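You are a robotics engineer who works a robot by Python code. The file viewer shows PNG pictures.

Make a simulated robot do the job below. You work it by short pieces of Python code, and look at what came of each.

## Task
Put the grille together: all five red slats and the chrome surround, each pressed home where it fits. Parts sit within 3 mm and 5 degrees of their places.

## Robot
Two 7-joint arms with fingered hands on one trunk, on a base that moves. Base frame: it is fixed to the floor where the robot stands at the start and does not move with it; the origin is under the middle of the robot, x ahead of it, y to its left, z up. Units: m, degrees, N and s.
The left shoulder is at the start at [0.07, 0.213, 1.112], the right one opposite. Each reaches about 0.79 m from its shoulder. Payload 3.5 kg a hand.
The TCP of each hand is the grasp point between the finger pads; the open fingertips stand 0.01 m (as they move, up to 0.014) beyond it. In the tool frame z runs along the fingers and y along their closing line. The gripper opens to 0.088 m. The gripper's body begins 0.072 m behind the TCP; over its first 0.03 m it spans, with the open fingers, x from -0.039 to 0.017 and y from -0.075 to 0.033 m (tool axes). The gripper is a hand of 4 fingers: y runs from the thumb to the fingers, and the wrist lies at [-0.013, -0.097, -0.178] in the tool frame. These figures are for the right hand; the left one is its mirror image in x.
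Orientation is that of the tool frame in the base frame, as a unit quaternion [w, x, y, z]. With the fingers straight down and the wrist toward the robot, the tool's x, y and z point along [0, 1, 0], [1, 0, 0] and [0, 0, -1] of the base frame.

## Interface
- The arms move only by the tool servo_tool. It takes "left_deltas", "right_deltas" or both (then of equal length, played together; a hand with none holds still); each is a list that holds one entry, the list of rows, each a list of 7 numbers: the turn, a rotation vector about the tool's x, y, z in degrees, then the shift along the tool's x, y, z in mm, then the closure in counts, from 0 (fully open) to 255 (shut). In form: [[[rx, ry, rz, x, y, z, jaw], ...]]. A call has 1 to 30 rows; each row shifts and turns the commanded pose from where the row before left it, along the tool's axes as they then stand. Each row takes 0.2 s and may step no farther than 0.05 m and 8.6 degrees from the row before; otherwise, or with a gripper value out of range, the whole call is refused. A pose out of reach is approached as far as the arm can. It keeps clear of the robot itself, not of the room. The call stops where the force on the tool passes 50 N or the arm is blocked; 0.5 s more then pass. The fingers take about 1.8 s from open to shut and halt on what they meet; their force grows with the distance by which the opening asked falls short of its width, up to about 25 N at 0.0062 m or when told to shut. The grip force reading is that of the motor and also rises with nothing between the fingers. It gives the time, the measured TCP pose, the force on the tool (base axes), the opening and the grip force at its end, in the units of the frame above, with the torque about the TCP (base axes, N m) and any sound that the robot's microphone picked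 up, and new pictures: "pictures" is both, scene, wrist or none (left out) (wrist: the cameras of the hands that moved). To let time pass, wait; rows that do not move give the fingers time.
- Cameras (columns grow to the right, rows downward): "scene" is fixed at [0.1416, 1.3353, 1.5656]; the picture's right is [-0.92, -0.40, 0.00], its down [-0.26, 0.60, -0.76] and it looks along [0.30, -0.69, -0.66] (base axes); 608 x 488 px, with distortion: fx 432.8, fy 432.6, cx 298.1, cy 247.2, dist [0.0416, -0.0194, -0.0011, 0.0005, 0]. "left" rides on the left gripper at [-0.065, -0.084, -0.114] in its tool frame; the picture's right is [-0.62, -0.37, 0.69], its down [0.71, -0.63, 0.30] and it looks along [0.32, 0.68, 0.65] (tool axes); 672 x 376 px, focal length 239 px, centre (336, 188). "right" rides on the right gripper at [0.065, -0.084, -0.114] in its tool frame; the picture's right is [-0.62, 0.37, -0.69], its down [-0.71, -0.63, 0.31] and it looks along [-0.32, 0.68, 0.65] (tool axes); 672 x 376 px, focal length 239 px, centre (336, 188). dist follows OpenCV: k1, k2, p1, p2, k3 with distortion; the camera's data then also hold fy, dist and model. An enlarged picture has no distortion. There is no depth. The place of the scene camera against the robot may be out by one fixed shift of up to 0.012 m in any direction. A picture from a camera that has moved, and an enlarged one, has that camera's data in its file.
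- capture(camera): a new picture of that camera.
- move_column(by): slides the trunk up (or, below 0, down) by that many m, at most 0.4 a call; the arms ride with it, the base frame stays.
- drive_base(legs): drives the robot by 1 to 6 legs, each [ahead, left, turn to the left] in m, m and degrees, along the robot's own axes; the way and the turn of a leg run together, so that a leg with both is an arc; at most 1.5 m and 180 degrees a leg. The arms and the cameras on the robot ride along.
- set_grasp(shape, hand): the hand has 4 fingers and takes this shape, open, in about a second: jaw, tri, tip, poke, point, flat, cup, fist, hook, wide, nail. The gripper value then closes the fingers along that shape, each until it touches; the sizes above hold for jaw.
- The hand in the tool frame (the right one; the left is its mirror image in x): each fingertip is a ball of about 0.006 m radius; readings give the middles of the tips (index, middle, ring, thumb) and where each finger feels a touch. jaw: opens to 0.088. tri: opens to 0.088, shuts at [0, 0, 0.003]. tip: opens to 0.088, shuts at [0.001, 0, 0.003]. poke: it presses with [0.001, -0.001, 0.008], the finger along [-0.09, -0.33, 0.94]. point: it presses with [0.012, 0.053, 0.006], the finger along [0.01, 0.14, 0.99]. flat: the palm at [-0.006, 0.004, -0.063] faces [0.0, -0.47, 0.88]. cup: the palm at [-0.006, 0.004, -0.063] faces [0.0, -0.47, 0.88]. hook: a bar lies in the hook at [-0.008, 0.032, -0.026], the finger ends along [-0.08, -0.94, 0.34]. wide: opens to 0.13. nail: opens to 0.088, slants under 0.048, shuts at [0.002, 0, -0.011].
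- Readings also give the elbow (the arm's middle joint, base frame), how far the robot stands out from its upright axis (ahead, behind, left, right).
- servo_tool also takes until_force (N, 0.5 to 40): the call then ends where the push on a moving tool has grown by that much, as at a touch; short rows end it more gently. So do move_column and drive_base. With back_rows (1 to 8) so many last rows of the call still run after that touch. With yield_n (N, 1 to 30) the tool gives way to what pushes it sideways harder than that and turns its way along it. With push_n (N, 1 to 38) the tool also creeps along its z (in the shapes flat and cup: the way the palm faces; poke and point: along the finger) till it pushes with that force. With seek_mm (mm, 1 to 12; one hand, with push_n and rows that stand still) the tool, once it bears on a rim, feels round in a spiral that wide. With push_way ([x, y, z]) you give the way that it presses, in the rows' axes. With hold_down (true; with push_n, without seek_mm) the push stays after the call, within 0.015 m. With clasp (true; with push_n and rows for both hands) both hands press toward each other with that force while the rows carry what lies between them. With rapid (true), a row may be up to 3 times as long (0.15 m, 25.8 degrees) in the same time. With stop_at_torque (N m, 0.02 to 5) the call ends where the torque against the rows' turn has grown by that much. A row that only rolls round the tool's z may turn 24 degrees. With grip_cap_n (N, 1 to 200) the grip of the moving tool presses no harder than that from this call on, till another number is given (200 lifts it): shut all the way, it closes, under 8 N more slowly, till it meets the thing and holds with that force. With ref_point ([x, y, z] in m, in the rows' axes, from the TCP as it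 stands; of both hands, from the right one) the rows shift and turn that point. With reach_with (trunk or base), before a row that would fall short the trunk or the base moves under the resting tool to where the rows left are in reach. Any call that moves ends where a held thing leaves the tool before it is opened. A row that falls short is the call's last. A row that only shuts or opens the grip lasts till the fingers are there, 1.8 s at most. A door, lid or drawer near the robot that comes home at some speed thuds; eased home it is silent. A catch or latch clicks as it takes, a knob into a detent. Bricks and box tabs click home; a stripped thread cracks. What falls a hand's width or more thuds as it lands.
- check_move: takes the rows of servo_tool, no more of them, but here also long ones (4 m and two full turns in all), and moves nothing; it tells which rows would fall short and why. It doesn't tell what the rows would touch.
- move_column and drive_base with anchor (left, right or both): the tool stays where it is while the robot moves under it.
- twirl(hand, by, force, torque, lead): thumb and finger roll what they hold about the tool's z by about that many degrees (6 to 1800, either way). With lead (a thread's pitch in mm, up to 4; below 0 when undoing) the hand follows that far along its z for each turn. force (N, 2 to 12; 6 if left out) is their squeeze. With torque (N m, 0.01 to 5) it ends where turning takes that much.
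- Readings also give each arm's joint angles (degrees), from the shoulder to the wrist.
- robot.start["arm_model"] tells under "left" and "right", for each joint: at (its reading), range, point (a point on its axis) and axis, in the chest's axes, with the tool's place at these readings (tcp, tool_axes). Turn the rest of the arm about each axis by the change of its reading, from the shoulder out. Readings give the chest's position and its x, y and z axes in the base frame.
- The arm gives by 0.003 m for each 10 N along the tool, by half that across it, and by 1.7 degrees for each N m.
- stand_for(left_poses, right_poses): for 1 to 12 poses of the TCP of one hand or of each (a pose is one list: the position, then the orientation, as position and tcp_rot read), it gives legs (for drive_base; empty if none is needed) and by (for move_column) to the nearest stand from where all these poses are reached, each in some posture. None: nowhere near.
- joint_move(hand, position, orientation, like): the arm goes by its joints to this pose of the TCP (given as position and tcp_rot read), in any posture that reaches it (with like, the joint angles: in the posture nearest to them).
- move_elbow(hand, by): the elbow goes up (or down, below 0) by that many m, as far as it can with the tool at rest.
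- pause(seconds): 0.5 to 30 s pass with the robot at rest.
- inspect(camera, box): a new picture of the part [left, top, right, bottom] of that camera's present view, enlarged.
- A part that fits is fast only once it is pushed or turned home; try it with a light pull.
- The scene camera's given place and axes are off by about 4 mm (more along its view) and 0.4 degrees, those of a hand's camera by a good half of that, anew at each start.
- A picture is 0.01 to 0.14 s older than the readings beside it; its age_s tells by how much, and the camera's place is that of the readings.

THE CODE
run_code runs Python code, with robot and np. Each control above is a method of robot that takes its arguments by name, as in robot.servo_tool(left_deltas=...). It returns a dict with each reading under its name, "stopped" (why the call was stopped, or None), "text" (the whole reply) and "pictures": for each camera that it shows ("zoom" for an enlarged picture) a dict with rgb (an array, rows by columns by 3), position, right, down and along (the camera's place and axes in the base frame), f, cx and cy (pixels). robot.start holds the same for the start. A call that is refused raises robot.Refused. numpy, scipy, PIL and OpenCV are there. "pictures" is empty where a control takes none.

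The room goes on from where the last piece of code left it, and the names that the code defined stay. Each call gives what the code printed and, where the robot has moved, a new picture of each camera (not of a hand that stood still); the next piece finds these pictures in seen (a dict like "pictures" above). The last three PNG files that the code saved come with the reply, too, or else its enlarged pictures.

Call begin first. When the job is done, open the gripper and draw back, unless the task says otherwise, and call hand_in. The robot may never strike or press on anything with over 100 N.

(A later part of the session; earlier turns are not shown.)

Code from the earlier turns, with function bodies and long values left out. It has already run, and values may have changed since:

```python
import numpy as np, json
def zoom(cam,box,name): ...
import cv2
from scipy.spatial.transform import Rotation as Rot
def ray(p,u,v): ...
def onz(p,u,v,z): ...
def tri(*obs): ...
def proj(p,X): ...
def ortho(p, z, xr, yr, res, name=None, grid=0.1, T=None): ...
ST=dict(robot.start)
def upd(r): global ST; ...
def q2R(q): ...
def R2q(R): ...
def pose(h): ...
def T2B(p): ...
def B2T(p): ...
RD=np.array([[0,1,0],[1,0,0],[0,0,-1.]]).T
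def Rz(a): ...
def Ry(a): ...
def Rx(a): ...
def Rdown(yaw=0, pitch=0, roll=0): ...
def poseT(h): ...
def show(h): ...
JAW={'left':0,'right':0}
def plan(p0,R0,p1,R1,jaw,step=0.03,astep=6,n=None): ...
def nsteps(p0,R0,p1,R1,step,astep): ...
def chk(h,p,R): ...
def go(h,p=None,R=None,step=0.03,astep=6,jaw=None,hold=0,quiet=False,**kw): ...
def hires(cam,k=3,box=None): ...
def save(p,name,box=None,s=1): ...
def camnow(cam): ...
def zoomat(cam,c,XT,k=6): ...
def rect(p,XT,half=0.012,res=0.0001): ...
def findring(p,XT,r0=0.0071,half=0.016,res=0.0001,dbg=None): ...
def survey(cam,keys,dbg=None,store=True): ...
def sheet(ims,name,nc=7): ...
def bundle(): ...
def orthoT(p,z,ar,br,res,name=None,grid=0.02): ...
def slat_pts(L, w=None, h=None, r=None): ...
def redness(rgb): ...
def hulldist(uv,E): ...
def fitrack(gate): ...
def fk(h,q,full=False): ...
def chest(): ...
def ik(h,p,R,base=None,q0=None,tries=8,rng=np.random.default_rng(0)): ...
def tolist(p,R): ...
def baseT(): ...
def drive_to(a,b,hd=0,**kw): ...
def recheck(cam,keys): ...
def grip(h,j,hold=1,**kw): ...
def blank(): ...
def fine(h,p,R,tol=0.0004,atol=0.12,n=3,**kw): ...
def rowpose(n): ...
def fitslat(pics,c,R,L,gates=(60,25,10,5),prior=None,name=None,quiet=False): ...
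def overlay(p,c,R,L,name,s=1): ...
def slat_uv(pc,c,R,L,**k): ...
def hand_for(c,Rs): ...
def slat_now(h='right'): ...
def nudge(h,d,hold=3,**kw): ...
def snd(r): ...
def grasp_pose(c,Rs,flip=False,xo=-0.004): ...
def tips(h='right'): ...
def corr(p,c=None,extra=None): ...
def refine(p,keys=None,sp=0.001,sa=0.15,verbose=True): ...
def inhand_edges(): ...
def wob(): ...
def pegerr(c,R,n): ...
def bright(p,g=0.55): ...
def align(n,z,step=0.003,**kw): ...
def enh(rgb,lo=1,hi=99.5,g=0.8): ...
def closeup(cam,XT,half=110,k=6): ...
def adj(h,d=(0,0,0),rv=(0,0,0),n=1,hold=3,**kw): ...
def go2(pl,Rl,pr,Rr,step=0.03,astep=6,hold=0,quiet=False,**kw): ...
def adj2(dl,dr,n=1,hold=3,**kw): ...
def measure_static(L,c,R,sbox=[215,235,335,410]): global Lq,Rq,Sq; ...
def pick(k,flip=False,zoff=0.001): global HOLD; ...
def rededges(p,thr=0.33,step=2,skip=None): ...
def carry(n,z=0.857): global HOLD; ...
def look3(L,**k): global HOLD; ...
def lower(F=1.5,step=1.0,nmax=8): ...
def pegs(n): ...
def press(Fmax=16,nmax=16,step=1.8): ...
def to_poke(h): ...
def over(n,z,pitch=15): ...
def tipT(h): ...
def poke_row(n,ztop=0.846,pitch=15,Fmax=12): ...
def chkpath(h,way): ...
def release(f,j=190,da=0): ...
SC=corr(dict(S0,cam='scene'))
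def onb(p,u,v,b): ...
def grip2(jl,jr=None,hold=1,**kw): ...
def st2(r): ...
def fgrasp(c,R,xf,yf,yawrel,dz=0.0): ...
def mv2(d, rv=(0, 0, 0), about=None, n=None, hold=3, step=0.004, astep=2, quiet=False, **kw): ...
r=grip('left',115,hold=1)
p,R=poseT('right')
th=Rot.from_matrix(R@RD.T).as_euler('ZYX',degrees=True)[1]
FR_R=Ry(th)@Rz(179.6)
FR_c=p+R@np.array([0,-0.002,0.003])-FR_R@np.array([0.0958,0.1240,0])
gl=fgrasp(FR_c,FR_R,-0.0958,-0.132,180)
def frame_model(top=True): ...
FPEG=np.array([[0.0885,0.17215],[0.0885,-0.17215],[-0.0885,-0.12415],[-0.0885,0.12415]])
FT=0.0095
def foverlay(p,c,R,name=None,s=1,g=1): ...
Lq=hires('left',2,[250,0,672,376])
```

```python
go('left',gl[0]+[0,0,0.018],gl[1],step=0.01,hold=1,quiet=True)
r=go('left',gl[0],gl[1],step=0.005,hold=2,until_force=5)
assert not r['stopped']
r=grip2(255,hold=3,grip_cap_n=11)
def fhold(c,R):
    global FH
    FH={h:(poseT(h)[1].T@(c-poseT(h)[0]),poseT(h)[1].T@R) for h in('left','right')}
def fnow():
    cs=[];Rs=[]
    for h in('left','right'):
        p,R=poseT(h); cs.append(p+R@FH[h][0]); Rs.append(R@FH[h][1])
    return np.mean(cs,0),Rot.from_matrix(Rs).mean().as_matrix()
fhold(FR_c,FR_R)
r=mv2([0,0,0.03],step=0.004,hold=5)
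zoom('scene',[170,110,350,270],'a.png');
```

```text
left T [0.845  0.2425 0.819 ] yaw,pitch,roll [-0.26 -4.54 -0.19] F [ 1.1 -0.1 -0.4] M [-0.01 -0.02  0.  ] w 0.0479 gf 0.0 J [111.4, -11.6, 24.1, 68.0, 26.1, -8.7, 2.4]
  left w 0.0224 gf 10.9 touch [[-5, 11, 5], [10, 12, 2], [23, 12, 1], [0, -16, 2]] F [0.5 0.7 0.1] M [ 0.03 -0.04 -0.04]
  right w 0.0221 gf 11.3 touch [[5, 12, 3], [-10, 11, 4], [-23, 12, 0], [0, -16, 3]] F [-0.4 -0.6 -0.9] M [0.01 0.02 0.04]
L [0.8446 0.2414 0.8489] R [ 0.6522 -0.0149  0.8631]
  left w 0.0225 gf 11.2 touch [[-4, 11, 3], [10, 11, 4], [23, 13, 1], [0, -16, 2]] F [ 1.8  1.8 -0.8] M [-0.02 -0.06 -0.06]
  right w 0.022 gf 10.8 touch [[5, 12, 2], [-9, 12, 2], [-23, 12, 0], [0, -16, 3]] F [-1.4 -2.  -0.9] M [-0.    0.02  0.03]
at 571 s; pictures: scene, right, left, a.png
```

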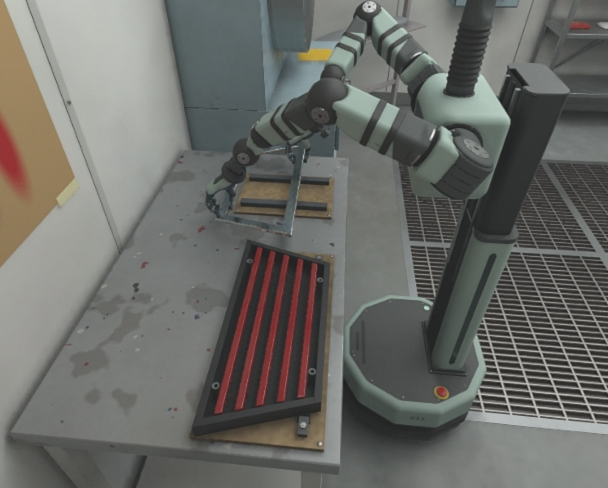

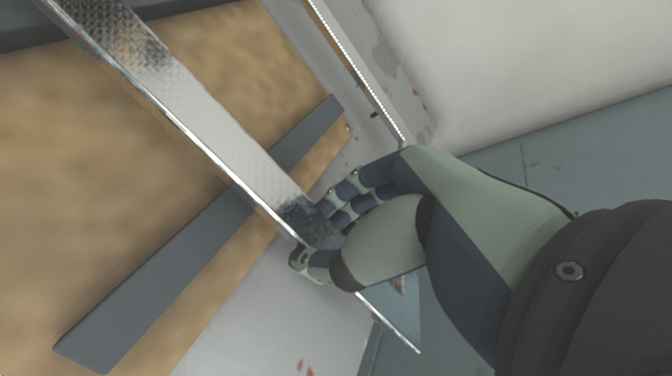

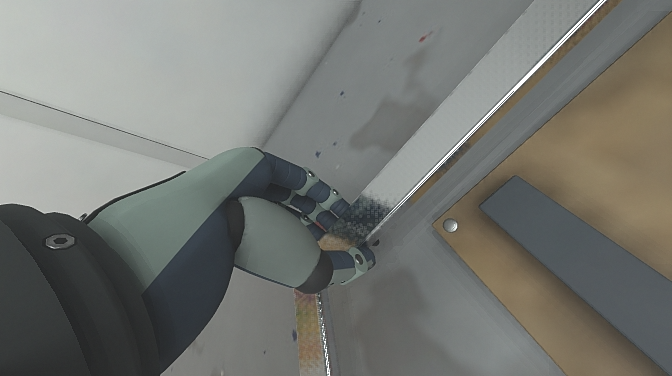

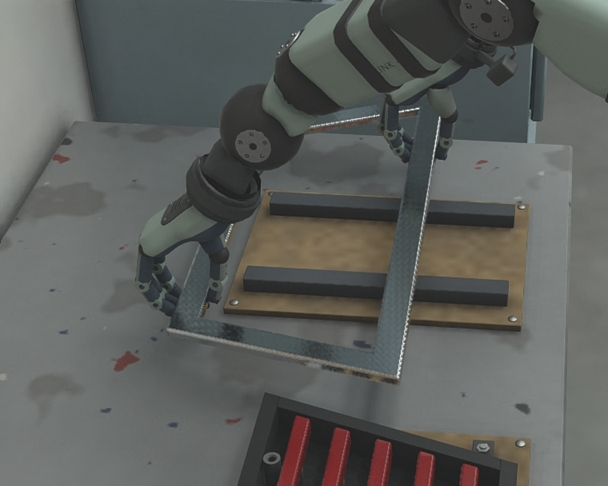

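```python
def relieve(r=None,k=0.25):
    if r is None: r=mv2([0,0,0],n=1,hold=4,quiet=True)
    fi=(B2T(r['left_mean force'])-B2T(r['right_mean force']))/2; fi[2]=0
    if np.linalg.norm(fi)>1.2:
        r,F=adj2(k*fi,-k*fi,hold=3)
    return r
r=relieve(r)
c,R=fnow(); print(c)
r=mv2([0,0,0.90-c[2]],rv=(0,-4.4,0),about=c,step=0.008,hold=3)
def chk_frame(way):
    # way: list of (centre, yaw); frame level
    rows={}
    for h in('left','right'):
        p0,R0=poseT(h); out=[]
        for c,yaw in way:
            R=Rz(yaw)@FH[h][1].T; p=np.array(c)-R@FH[h][0]; out+=plan(p0,R0,p,R,JAW[h],n=1); p0,R0=p,R
        rows[h+'_deltas']=[out]
    t=robot.check_move(**rows)['text']; return [l for l in t.split('\n') if 'fingertips' not in l]
b0=baseT()[1]
for db in (0.08,0.14,0.18):
    way=[([0.72,b0+db,0.90],180)]+[([0.72-0.066*i/6,b0+db,0.90],180+15*i) for i in range(1,7)]+[([0.654,b0+db,0.85],270)]
    print(db,chk_frame([([0.74,b0-0.11+(db+0.11)*i/3,0.90],180) for i in (1,2)]+way))
```

```text
l tcp z 0.8486 tip [0.8606 0.2364 0.8443] F [ 0.7  1.1 -1.1] | r tcp z 0.8629 tip [ 0.6673 -0.0108  0.8581] F [-0.5 -0.8 -0.7] |  None []
[0.7457 0.1087 0.8522]
L [0.8444 0.241  0.904 ] R [ 0.6521 -0.0133  0.9017]
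  left w 0.0222 gf 10.5 touch [[-5, 12, 3], [10, 12, 4], [24, 12, 0], [0, -16, 2]] F [-0.2  0.2 -0.5] M [-0.02  0.01 -0.06]
  right w 0.0214 gf 10.2 touch [[4, 12, 3], [-9, 12, 2], [-24, 12, 0], [1, -17, 3]] F [-0.1  0.1 -0.8] M [-0.01  0.01  0.05]
0.08 ['every row is in reach']
0.14 ['left hand would fall short: row 9 (row 9: joint 4 at its end (1 is at the shoulder); short by 0.027 m and 7.0 degrees; another posture of the arm reaches the last pose; with reach_with the robot looks for a place from which the rows are in reach)']
0.18 ['left hand would fall short: row 9, 10 (row 9: joint 4 at its end (1 is at the shoulder); short by 0.044 m and 13.0 degrees; another posture of the arm reaches the last pose; with reach_with the robot looks for a place from which the rows are in reach)']
at 574 s; pictures: scene, right, left
```

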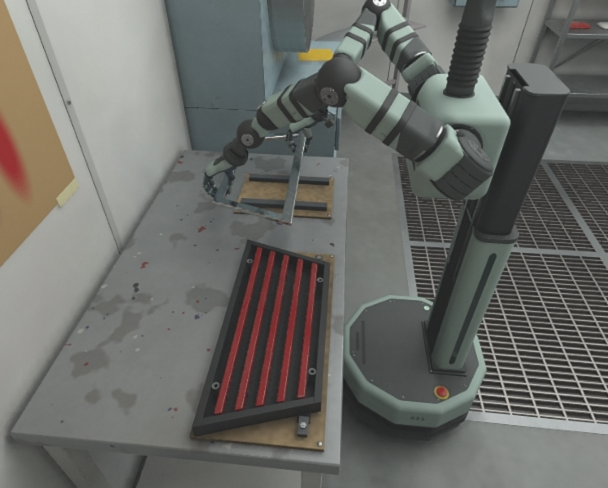

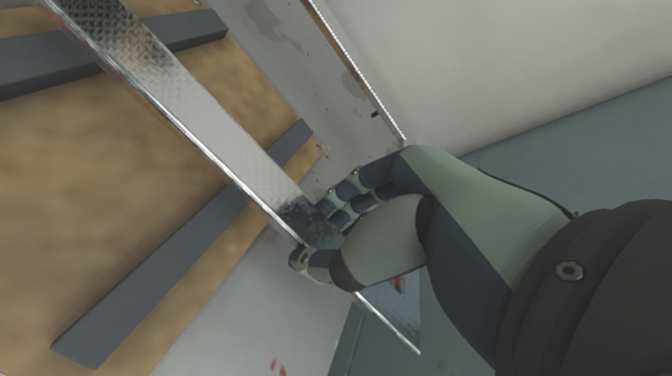

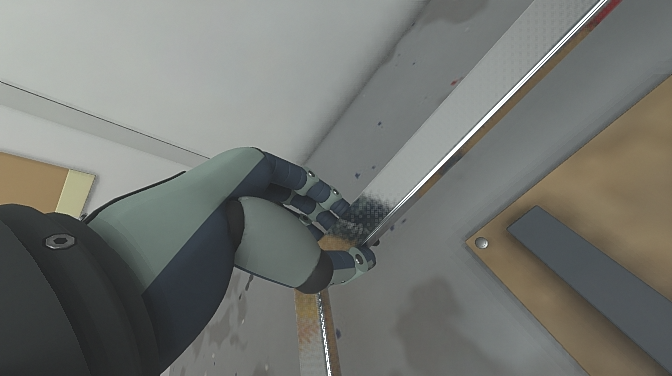

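```python
def safe2(d,rv=(0,0,0),about=None,**kw):
    t=mv2(d,rv,about,check=True,**{k:v for k,v in kw.items() if k in('n','step','astep')},hold=0)
    if 'every row' not in t[0]: print('NOT OK',t); raise RuntimeError('reach')
    r=mv2(d,rv,about,**kw)
    if r['stopped']: raise RuntimeError('stopped')
    return relieve(r)
c,R=fnow()
r=safe2(np.array([0.73,b0+0.075,0.905])-c,step=0.012)
drive_to(0.205,0.55)
r=relieve(); st2(r); print(fnow()[0])
```

```text
L [0.8282 0.427  0.9073] R [0.6374 0.1709 0.908 ]
  left w 0.0225 gf 10.6 touch [[-5, 12, 3], [9, 13, 4], [24, 13, 0], [1, -16, 2]] F [ 0.3  0.2 -0.9] M [-0.04  0.01 -0.01]
  right w 0.021 gf 10.6 touch [[5, 12, 3], [-9, 13, 2], [-23, 12, 0], [0, -16, 3]] F [-0.4 -0.3 -1.1] M [-0.    0.02  0.  ]
base [ 0.2049  0.5536 -0.4   ] None
  left w 0.0225 gf 10.9 touch [[-6, 12, 3], [9, 12, 4], [23, 12, 0], [0, -16, 2]] F [-0.2 -0.1 -0.7] M [-0.01  0.   -0.02]
  right w 0.0214 gf 10.7 touch [[6, 12, 3], [-9, 12, 3], [-23, 12, -1], [0, -16, 4]] F [ 0.2  0.3 -1. ] M [-0.03  0.02  0.06]
[0.7191 0.6271 0.9043]
at 582 s; pictures: scene, right, left
```

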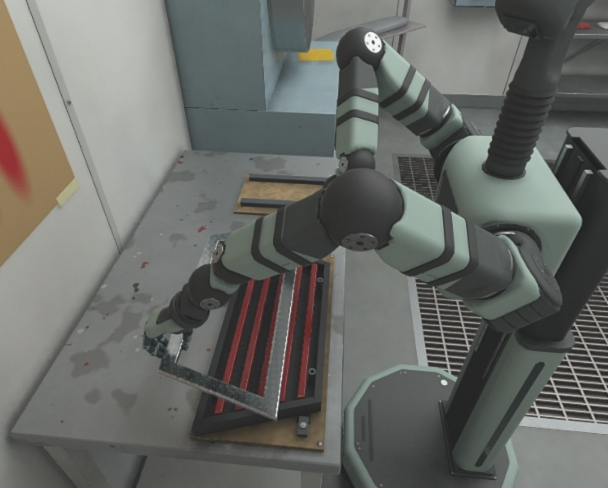

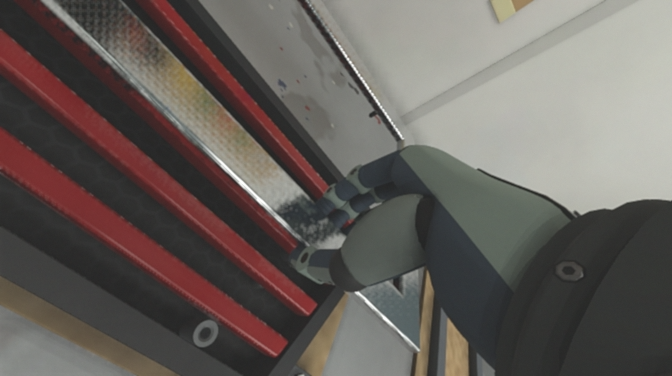

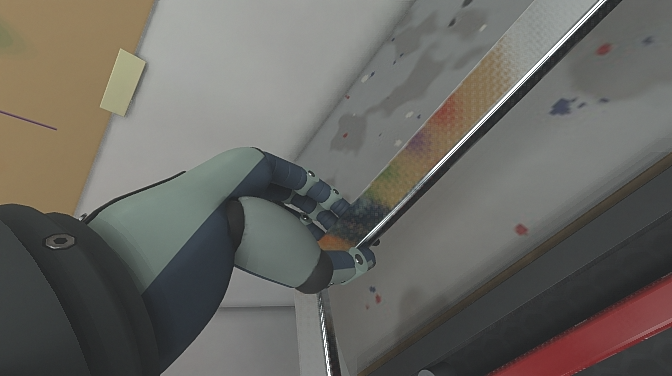

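```python
for a_t in (0.71,0.69,0.675):
    c,R=fnow()
    r=safe2(np.array([a_t,0.625,0.904])-c,rv=(0,0,29.8),about=c,astep=2.5,step=0.01,until_force=8)
    print(ST['left_joint angles'],ST['right_joint angles'])
print(fnow()[0],Rot.from_matrix(fnow()[1]).as_euler('ZXY',degrees=True))
```

```text
L [0.7315 0.789  0.9077] R [0.6886 0.4701 0.9072]
  left w 0.0224 gf 11.7 touch [[-4, 12, 3], [11, 12, 4], [23, 12, 1], [-1, -16, 1]] F [ 0.  -2.2 -0.7] M [-0.01 -0.05 -0.05]
  right w 0.0208 gf 11.2 touch [[5, 12, 3], [-9, 12, 3], [-24, 12, 0], [1, -16, 2]] F [ 0.1  2.  -0.9] M [0.02 0.02 0.09]
l tcp z 0.9077 tip [0.748  0.7924 0.9046] F [-0.1 -0.2 -1. ] | r tcp z 0.9063 tip [0.7012 0.4823 0.9034] F [-0.2  0.  -0.8] |  None []
[140.6, 10.7, 17.5, 114.3, 37.4, 6.4, 23.4] [127.1, 28.5, 48.4, 119.1, 34.9, 13.1, -34.7]
L [0.6245 0.7776 0.909 ] R [0.747  0.481  0.9077]
  left w 0.0219 gf 10.8 touch [[-6, 13, 4], [10, 12, 3], [23, 12, 1], [-2, -16, 2]] F [-0.  -0.  -1.1] M [-0.01 -0.03 -0.06]
  right w 0.0205 gf 11.0 touch [[4, 12, 3], [-9, 13, 4], [-23, 14, 0], [0, -16, 3]] F [-0.2 -0.1 -1. ] M [ 0.02 -0.01  0.05]
[144.3, 1.5, 27.9, 130.7, 54.0, -5.4, 69.5] [119.8, 27.3, 46.6, 95.7, 20.1, -14.9, -71.5]
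L [0.5437 0.725  0.9076] R [0.7978 0.5262 0.9054]
  left w 0.0218 gf 11.0 touch [[-4, 14, 4], [11, 13, 3], [23, 12, 0], [0, -15, 2]] F [ 0.3 -0.1 -0.7] M [ 0.02  0.   -0.04]
  right w 0.0204 gf 10.6 touch [[4, 12, 3], [-9, 13, 5], [-23, 13, 0], [0, -15, 3]] F [-0.6  0.4 -0.8] M [ 0.05 -0.02  0.05]
[144.0, -6.4, 42.6, 132.2, 56.9, -31.6, 107.4] [109.2, 9.2, 43.4, 58.9, 10.0, -50.9, -90.5]
[0.6755 0.6235 0.9031] [-91.3654  -0.2108   0.4151]
at 599 s; pictures: scene, right, left
```

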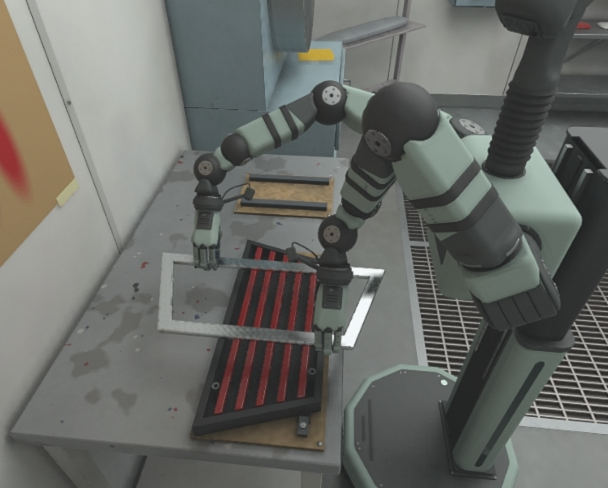

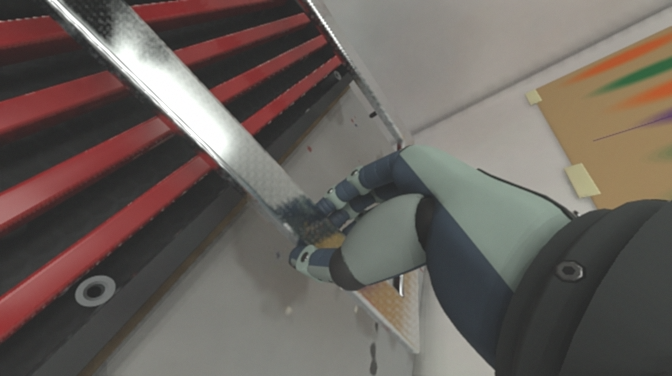

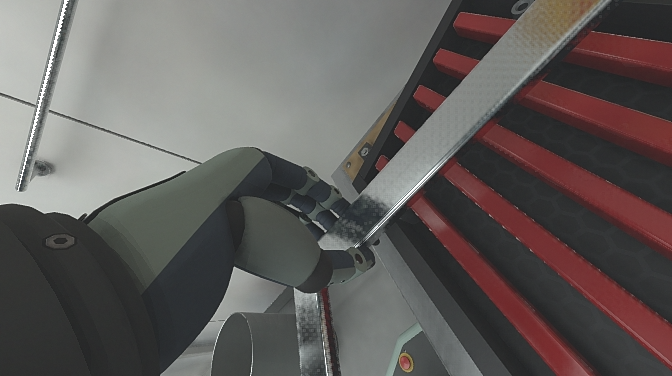

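```python
c,R=fnow()
r=safe2(np.array([0.652,0.625,0.872])-c,rv=(0,0,0.5),about=c,step=0.006)
c,R=fnow(); print(c)
Sq=hires('scene',4,[160,245,395,375]); foverlay(Sq,c,R,'a.png',s=1.3);
```

```text
L [0.5199 0.7246 0.8768] R [0.777  0.5319 0.8743]
  left w 0.0218 gf 11.3 touch [[-5, 12, 4], [10, 13, 2], [23, 12, 0], [-1, -15, 3]] F [ 0.9 -0.5 -0.9] M [-0.01 -0.03 -0.01]
  right w 0.0204 gf 11.3 touch [[4, 13, 3], [-10, 13, 3], [-23, 13, -1], [1, -15, 4]] F [-0.8  0.9 -0.9] M [-0.02  0.04  0.05]
[0.6529 0.6259 0.8723]
at 601 s; pictures: scene, right, left, a.png
```

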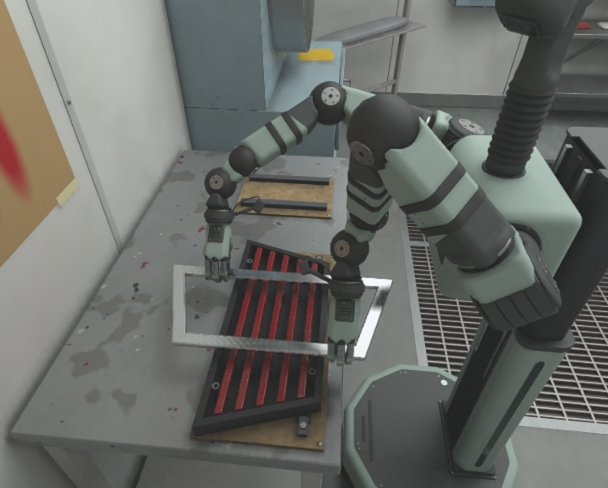

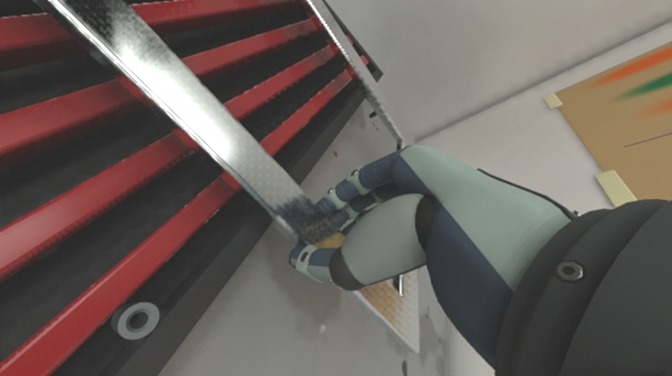

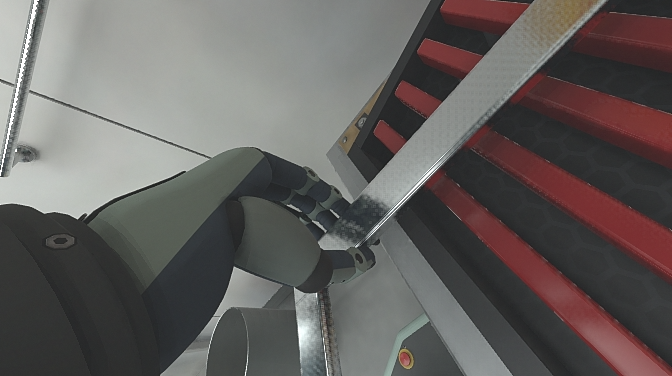

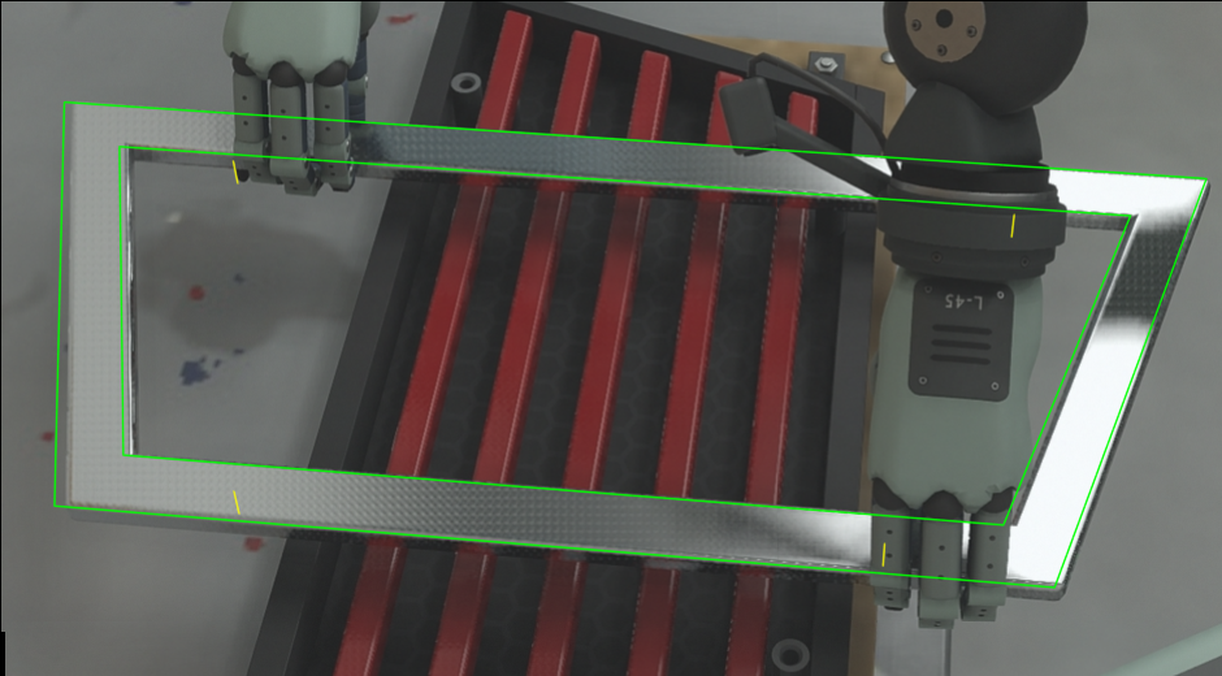

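```python
r=mv2([0,0,-0.018],step=0.003,hold=3,until_force=3)
for i in range(8):
    r=mv2([0,0,-0.0015],hold=3,quiet=True); fl,fr=r['left_mean force'][2],r['right_mean force'][2]; print(fnow()[0][2].round(4),fl,fr)
    if fl+fr>1.0: break
st2(r)
r=relieve(r)
FR_c,FR_R=fnow()
r=grip2(130,hold=1)
r=mv2([0,0,0.06],step=0.01,hold=0,quiet=True)
Sq=hires('scene',4,[160,245,395,375]); foverlay(Sq,FR_c,FR_R,'a.png',s=1.3);
```

```text
L [0.521  0.7267 0.8621] R [0.7739 0.5316 0.8616]
  left w 0.0218 gf 11.0 touch [[-5, 14, 4], [10, 13, 3], [22, 12, 0], [0, -15, 3]] F [ 1.3 -0.6 -1.1] M [-0.03 -0.03 -0.02]
  right w 0.0218 gf 11.0 touch [[6, 12, 3], [-9, 12, 3], [-24, 12, 0], [2, -16, 4]] F [-1.7  0.1 -1.6] M [-0.03  0.03  0.07]
stopped in row 6 (right hand): the force on the tool changed by as much as was asked; the commanded pose now lies on the row's line, as far along as the tool got []
0.8583 0.1 0.83
0.8571 1.54 1.37
  left w 0.0221 gf 11.3 touch [[-6, 13, 3], [9, 13, 4], [23, 12, 0], [-1, -14, 2]] F [ 2.9 -0.4  1.5] M [-0.06 -0.    0.01]
  right w 0.0212 gf 10.7 touch [[5, 12, 3], [-8, 12, 3], [-23, 13, 1], [1, -16, 4]] F [-2.3 -1.8  1.4] M [-0.02  0.01  0.01]
l tcp z 0.8612 tip [0.5259 0.7409 0.8583] F [1.1 0.7 1.4] | r tcp z 0.8595 tip [0.7701 0.5464 0.8565] F [ 0.1 -2.2  1.6] |  None []
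  left w 0.0423 gf 0.1 touch None F [0.4 0.2 0.8] M [ 0.01 -0.   -0.04]
  right w 0.0423 gf 0.0 touch None F [ 0.2 -0.5  0.9] M [-0.01  0.    0.  ]
at 609 s; pictures: scene, right, left, a.png
```

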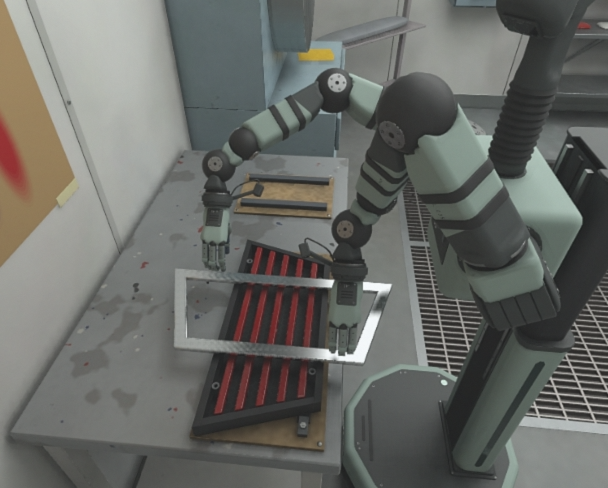

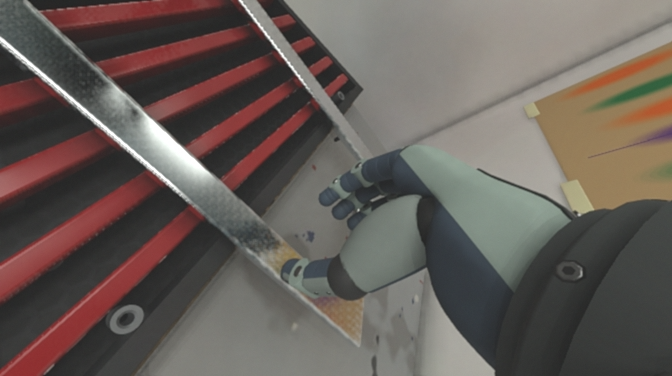

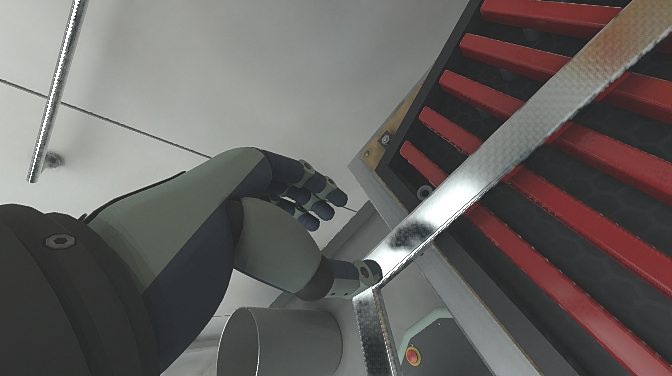

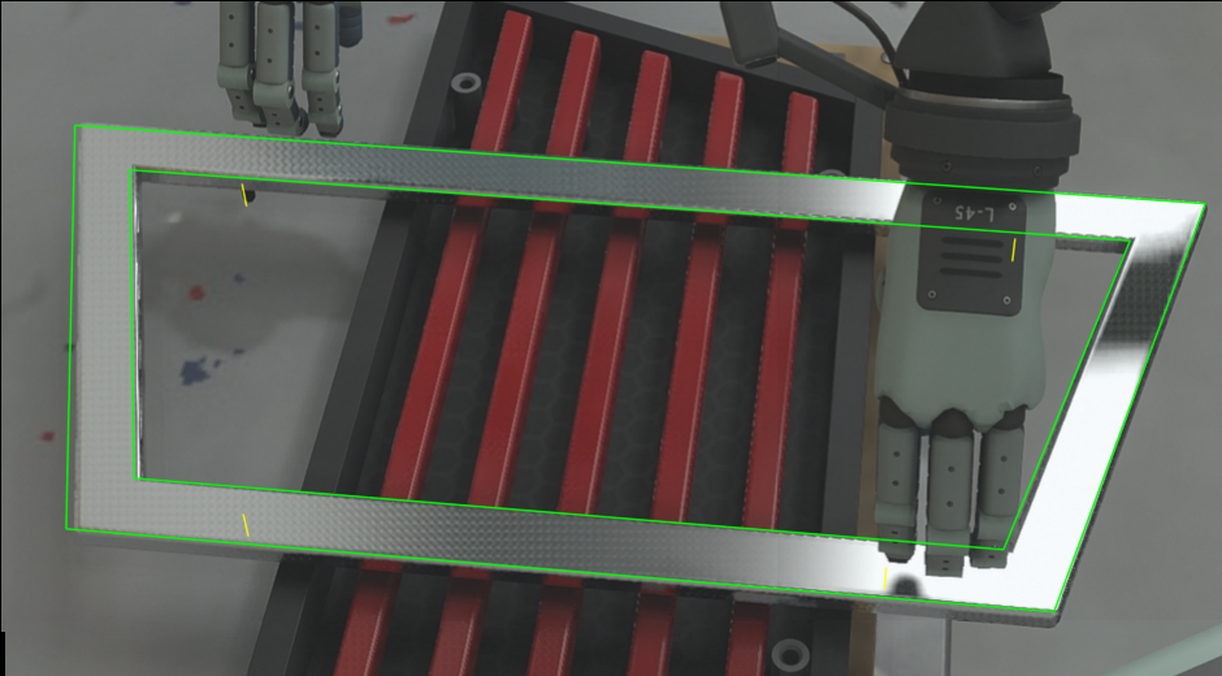

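```python
way_l=[([0.58,0.78,0.96],Rdown(45)),([0.62,0.86,0.96],Rdown(-30))]; way_r=[([0.72,0.45,0.96],Rdown(45)),([0.64,0.42,0.95],Rdown(15))]
print(chkpath('left',way_l),chkpath('right',way_r))
for (pl,Rl),(pr,Rr) in zip(way_l,way_r): go2(pl,Rl,pr,Rr,quiet=True)
show('left');show('right')
Lq=refine(hires('left',3,[300,0,672,260])); Rq=refine(hires('right',3,[0,0,380,300]))
foverlay(Lq,FR_c,FR_R,'a.png'); foverlay(Rq,FR_c,FR_R,'b.png');
```

```text
left hand would fall short: row 2, 3, 4, 5 (row 2: joint 4 at its end (1 is at the shoulder); short by 0.014 m and 7.0 degrees; another posture of the arm reaches the last pose; with reach_with the robot looks for a place from which the rows are in reach) every row is in reach
left T [0.5714 0.769  0.9501] yaw,pitch,roll [53.94 -0.36  0.06] F [-0.7  0.3 -0.3] M [ 0.01 -0.01  0.01] w 0.0423 gf 0.1 J [144.5, 18.1, 51.2, 144.4, 76.9, -9.2, 71.7]
right T [0.7216 0.4568 0.9531] yaw,pitch,roll [48.23  0.25 -0.06] F [-0.8  0.1  0.1] M [ 0.01  0.02 -0.05] w 0.0424 gf 0.0 J [131.4, 31.9, 44.8, 106.9, 25.1, -10.3, -59.0]
left ['LTB'] mean off [0.98 0.81] x [ 0.4  0.4  0.  -0.3  0.2  0.2] res 0.01
right ['RTB'] mean off [1.32 1.32] x [-0.7  0.9 -0.5 -0.6 -0.5 -0.1] res 0.02
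at 612 s; pictures: scene, right, left, a.png, b.png
```

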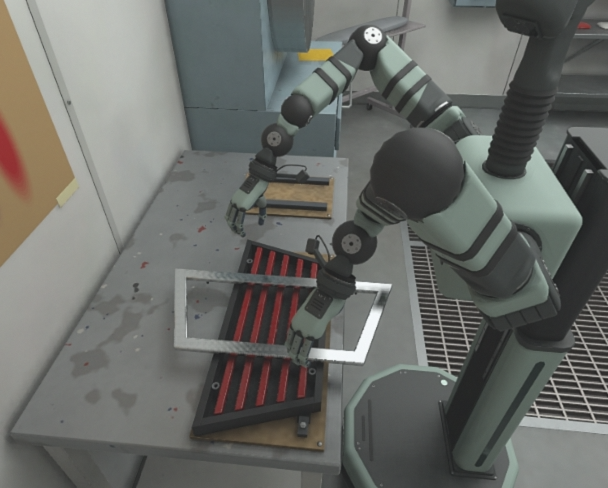

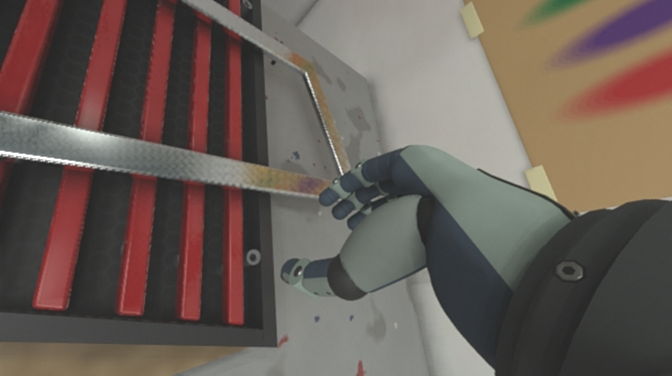

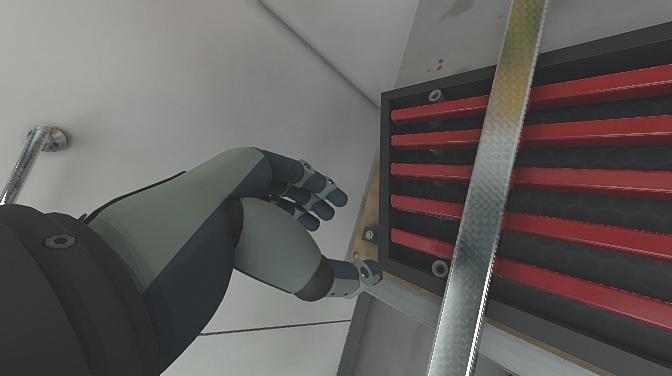

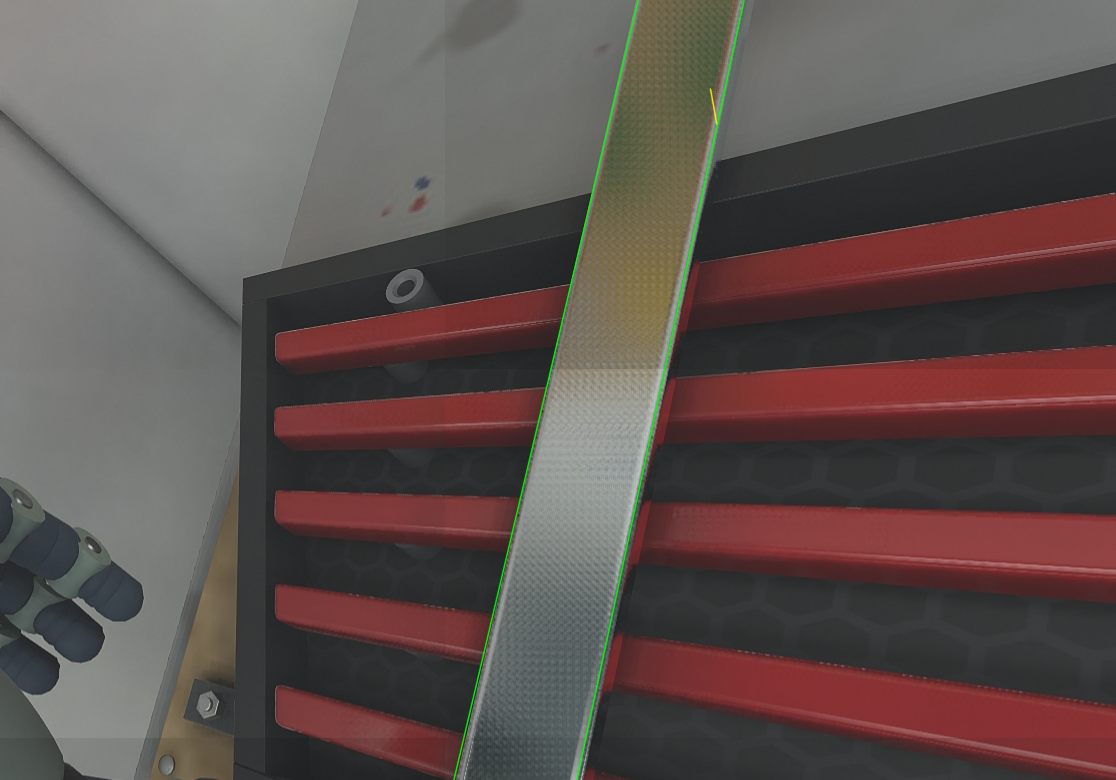

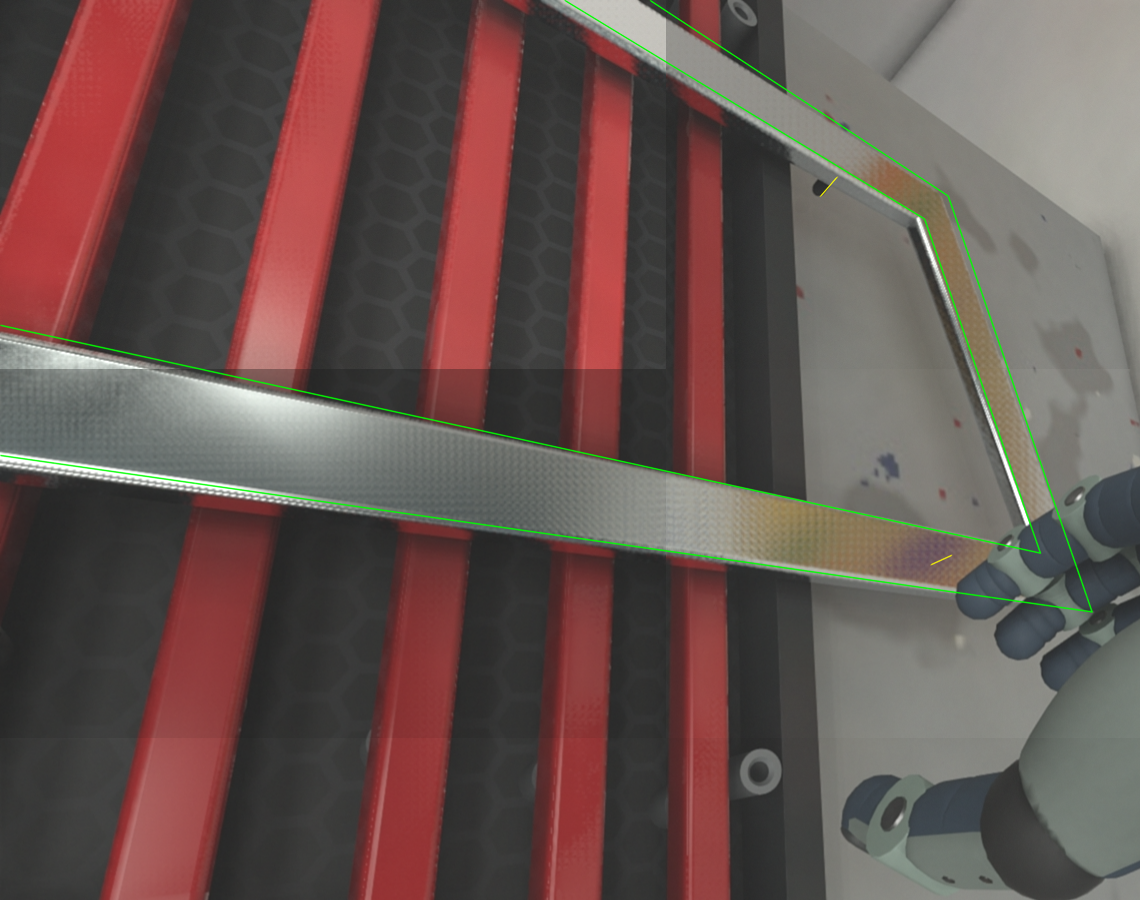

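```python
Sq2=zoom('scene',[185,385,265,445],'a.png'); Sq2['cam']='scene'
z_=zoomat('right',corr(camnow('right')),np.array([0.755,0.715,0.848]),6); save(z_,'b.png')
z2_=zoomat('scene',SC,np.array([0.545,0.53,0.848]),6); save(z2_,'c.png')
for z in (0.8438,0.850):
    print(z,B2T(onz(corr(Lq),244,278,z)),B2T(onz(corr(Rq),826,900,z)),B2T(onz(corr(Rq),782,0,z)),B2T(onz(corr(Lq),1116,64,z)))
```

```text
0.8438 [0.7612 0.875  0.8438] [0.7559 0.409  0.8438] [0.7595 0.8188 0.8438] [0.7583 0.6434 0.8438]
0.85 [0.756  0.8689 0.85  ] [0.7521 0.4098 0.85  ] [0.7557 0.8082 0.85  ] [0.7531 0.6439 0.85  ]
at 612 s; pictures: a.png, b.png, c.png
```

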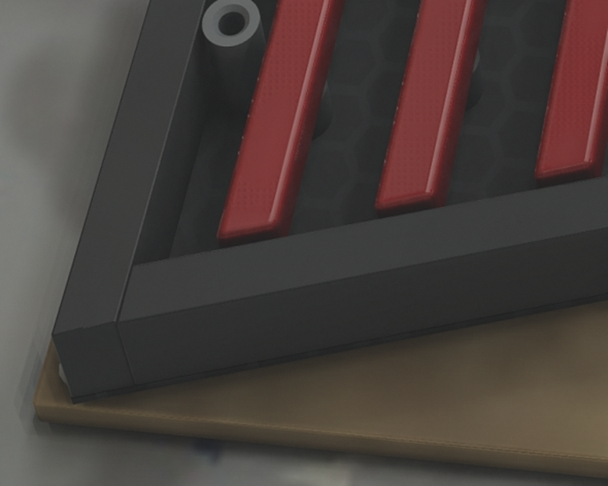

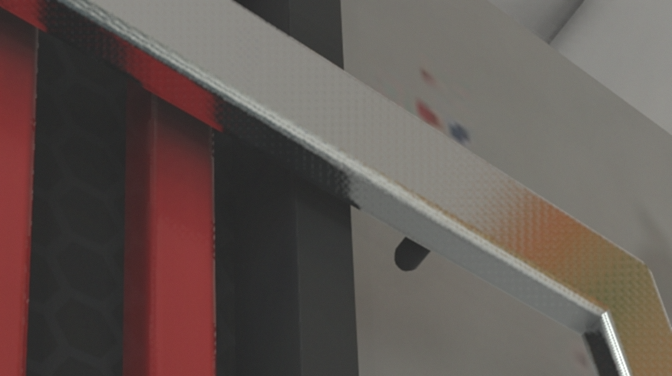

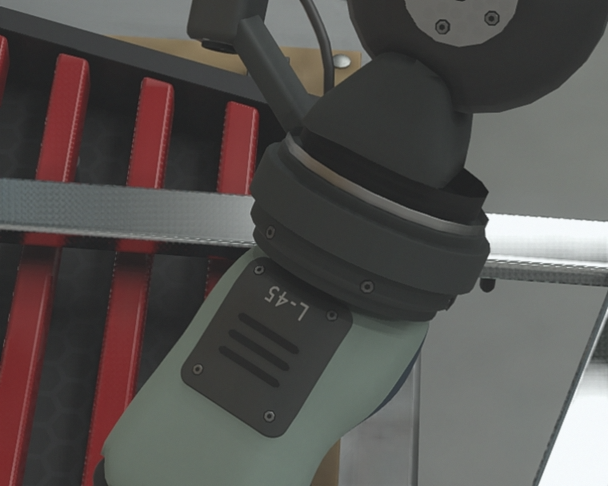

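```python
X,e=tri((corr(Sq2),53,333),(corr(Lq),244,278)); print('rim corner',B2T(X),e)
X,e=tri((corr(Sq2),134,263),(corr(Lq),267,298)); print('rim inner corner',B2T(X),e)
zr_=z_; 
zs1=zoomat('scene',SC,FR_c+FR_R@np.array([-0.095,0.17,0.005]),6); save(zs1,'a.png')
print(FR_c+FR_R@np.array([-0.095,0.17,0.005]))
```

```text
rim corner [0.7625 0.8766 0.8421] [0.1, 0.1]
rim inner corner [0.7481 0.859  0.843 ] [0.2, 0.2]
[0.823  0.7175 0.8623]
at 612 s; pictures: a.png
```

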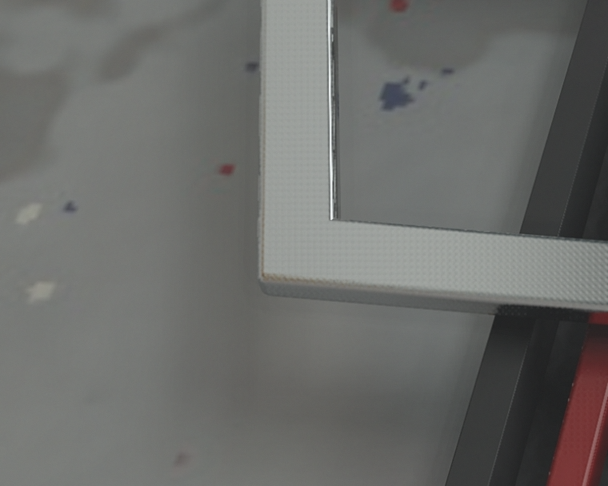

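```python
X,e=tri((corr(zs1),333,220),(corr(dict(zr_,extra=Rq['extra'])),606,313)); print('inner top corner',B2T(X),e)
X,e=tri((corr(zs1),263,275),(corr(dict(zr_,extra=Rq['extra'])),647,263)); print('outer top corner',B2T(X),e)
zc=corr(dict(zr_,extra=Rq['extra']))
def onplane(p,u,v,P0,n):
    o,d=ray(p,u,v); o=B2T(o); d=B2T(d); n=np.array(n,float); return o+d*((np.array(P0)-o)@n)/(d@n)
Xi=B2T(tri((corr(zs1),333,220),(zc,606,313))[0])
print('inner bottom corner',onplane(zc,587,335,Xi,[0,1,0]))
print('peg tip',onplane(zc,405,262,Xi+[0,0.0055,0],[0,1,0]))
```

```text
inner top corner [0.8178 0.7058 0.8608] [0.0, 0.0]
outer top corner [0.834  0.7303 0.8617] [0.2, 0.2]
inner bottom corner [0.8185 0.7058 0.8523]
peg tip [0.7744 0.7113 0.8406]
at 612 s; pictures: none, as the robot has not moved
```

```python
for cand in [([0.72,0.40,0.885],Rdown(50,45)),([0.76,0.40,0.885],Rdown(40,45)),([0.78,0.38,0.885],Rdown(30,45))]:
    t=chkpath('right',[([0.74,0.38,0.95],Rdown(45,20)),cand]); print(t[:150])
    if 'every row' in t: break
if 'every row' in t:
    go('right',[0.74,0.38,0.95],Rdown(45,20),quiet=True); go('right',*cand,step=0.015,hold=1,until_force=5)
    Rq=hires('right',3,[0,0,448,376]); save(Rq,'a.png',s=0.9)
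```

```text
every row is in reach
right T [0.7225 0.4005 0.8844] yaw,pitch,roll [50.13 45.02  0.08] F [ 0.5 -0.2 -0.8] M [ 0.02  0.02 -0.05] w 0.0424 gf 0.0 J [97.8, 59.7, 38.0, 108.2, -35.8, -6.4, -100.2]
at 617 s; pictures: scene, right, a.png
```

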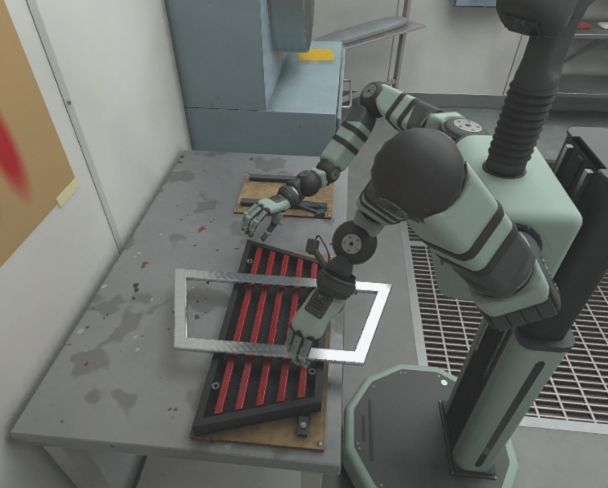

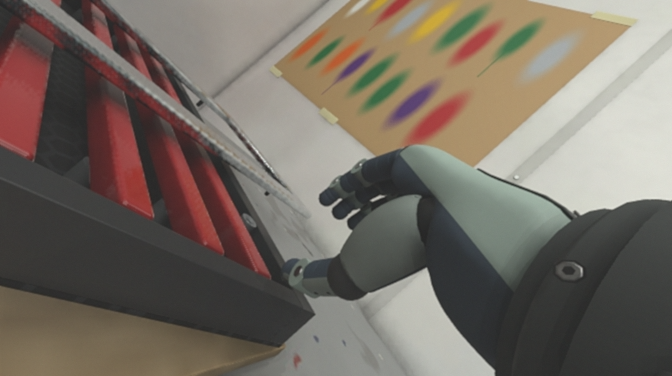

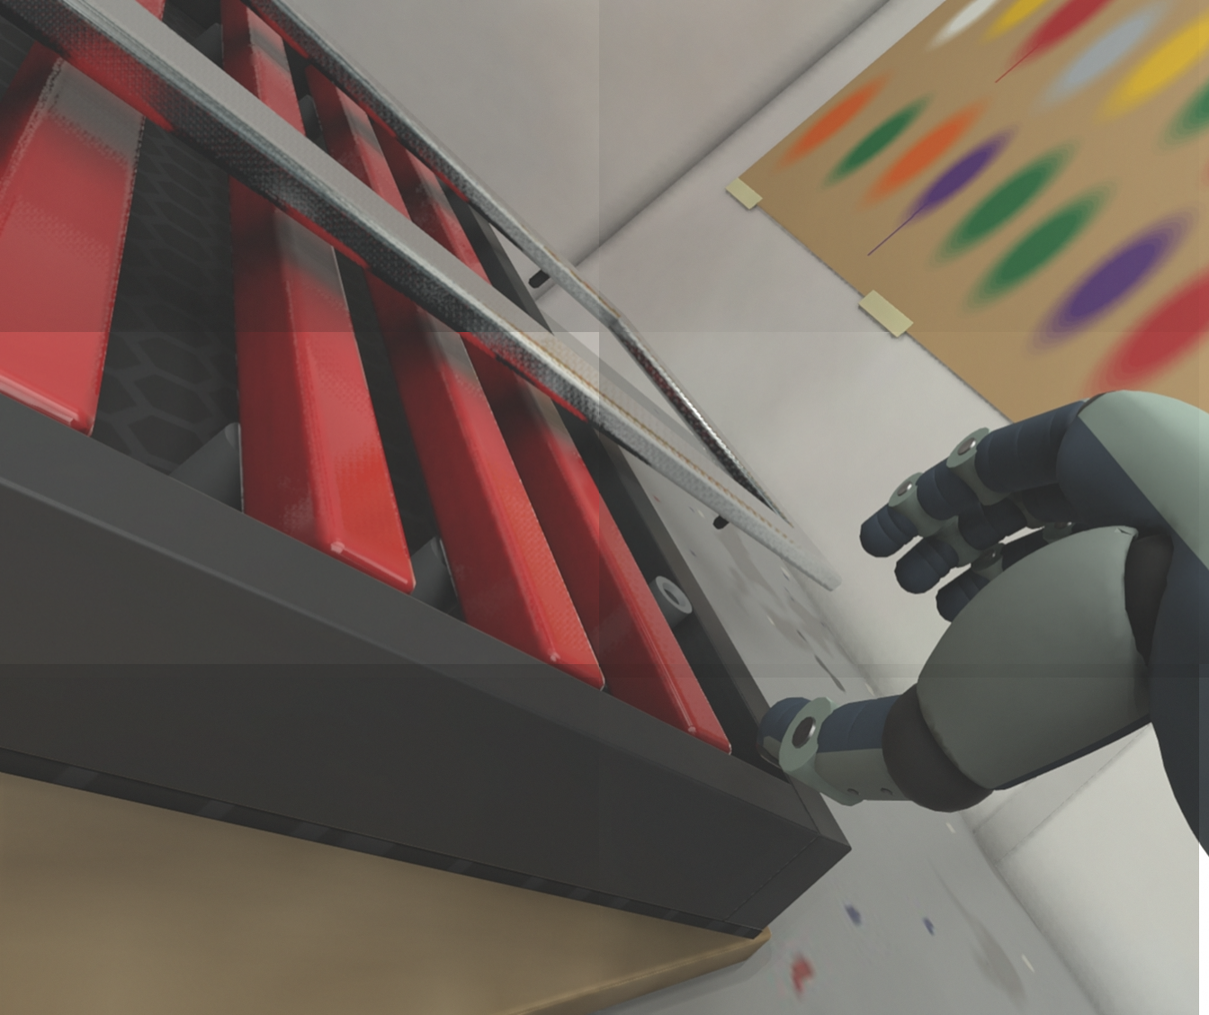

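```python
go('right',[0.72,0.40,0.96],Rdown(40,15),step=0.02,quiet=True)
go('right',[0.66,0.36,0.97],Rdown(0,0),quiet=True)
way=[([0.66,0.77,0.97],Rdown(45)),([0.70,0.74,0.97],Rdown(-20))]
print(chkpath('left',way))
for w in way: go('left',*w,quiet=True)
drive_to(0.205,0.695)
FR_c=np.array([0.649,0.6255,0.8562]); FR_R=Rz(-90.9)
gl=fgrasp(FR_c,FR_R,-0.0958,0.128,0); gr=fgrasp(FR_c,FR_R,0.0958,-0.132,0); print(gl[0],gr[0])
grip2(115,hold=0)
up=np.array([0,0,0.07])
print(chkpath('left',[(gl[0]+up,gl[1]),gl]))
print(chkpath('right',[([0.62,0.50,0.95],Rdown(-60)),(gr[0]+up,gr[1]),gr]))
show('left');show('right')
```

```text
every row is in reach
base [ 0.2044  0.6971 -0.4   ] None
[0.7785 0.7183 0.8592] [0.5155 0.5308 0.8592]
  left w 0.047 gf 0.1 touch None F [ 0.1 -0.1 -0.1] M [ 0.    0.   -0.02]
  right w 0.0473 gf 0.0 touch None F [0.2 0.1 0.2] M [0.01 0.01 0.02]
every row is in reach
every row is in reach
left T [0.6992 0.8821 0.9707] yaw,pitch,roll [-19.78  -0.08  -0.08] F [ 0.1 -0.7  0. ] M [ 0.    0.   -0.02] w 0.047 gf 0.1 J [146.2, 42.0, 35.1, 120.5, 36.6, 1.1, -37.4]
right T [0.6614 0.5016 0.9698] yaw,pitch,roll [-0.43  0.2  -0.28] F [ 0.2 -0.4  0.4] M [0.01 0.01 0.02] w 0.0473 gf 0.0 J [146.7, 37.4, 42.3, 131.0, 52.7, 9.8, -6.5]
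at 627 s; pictures: scene, right, left
```

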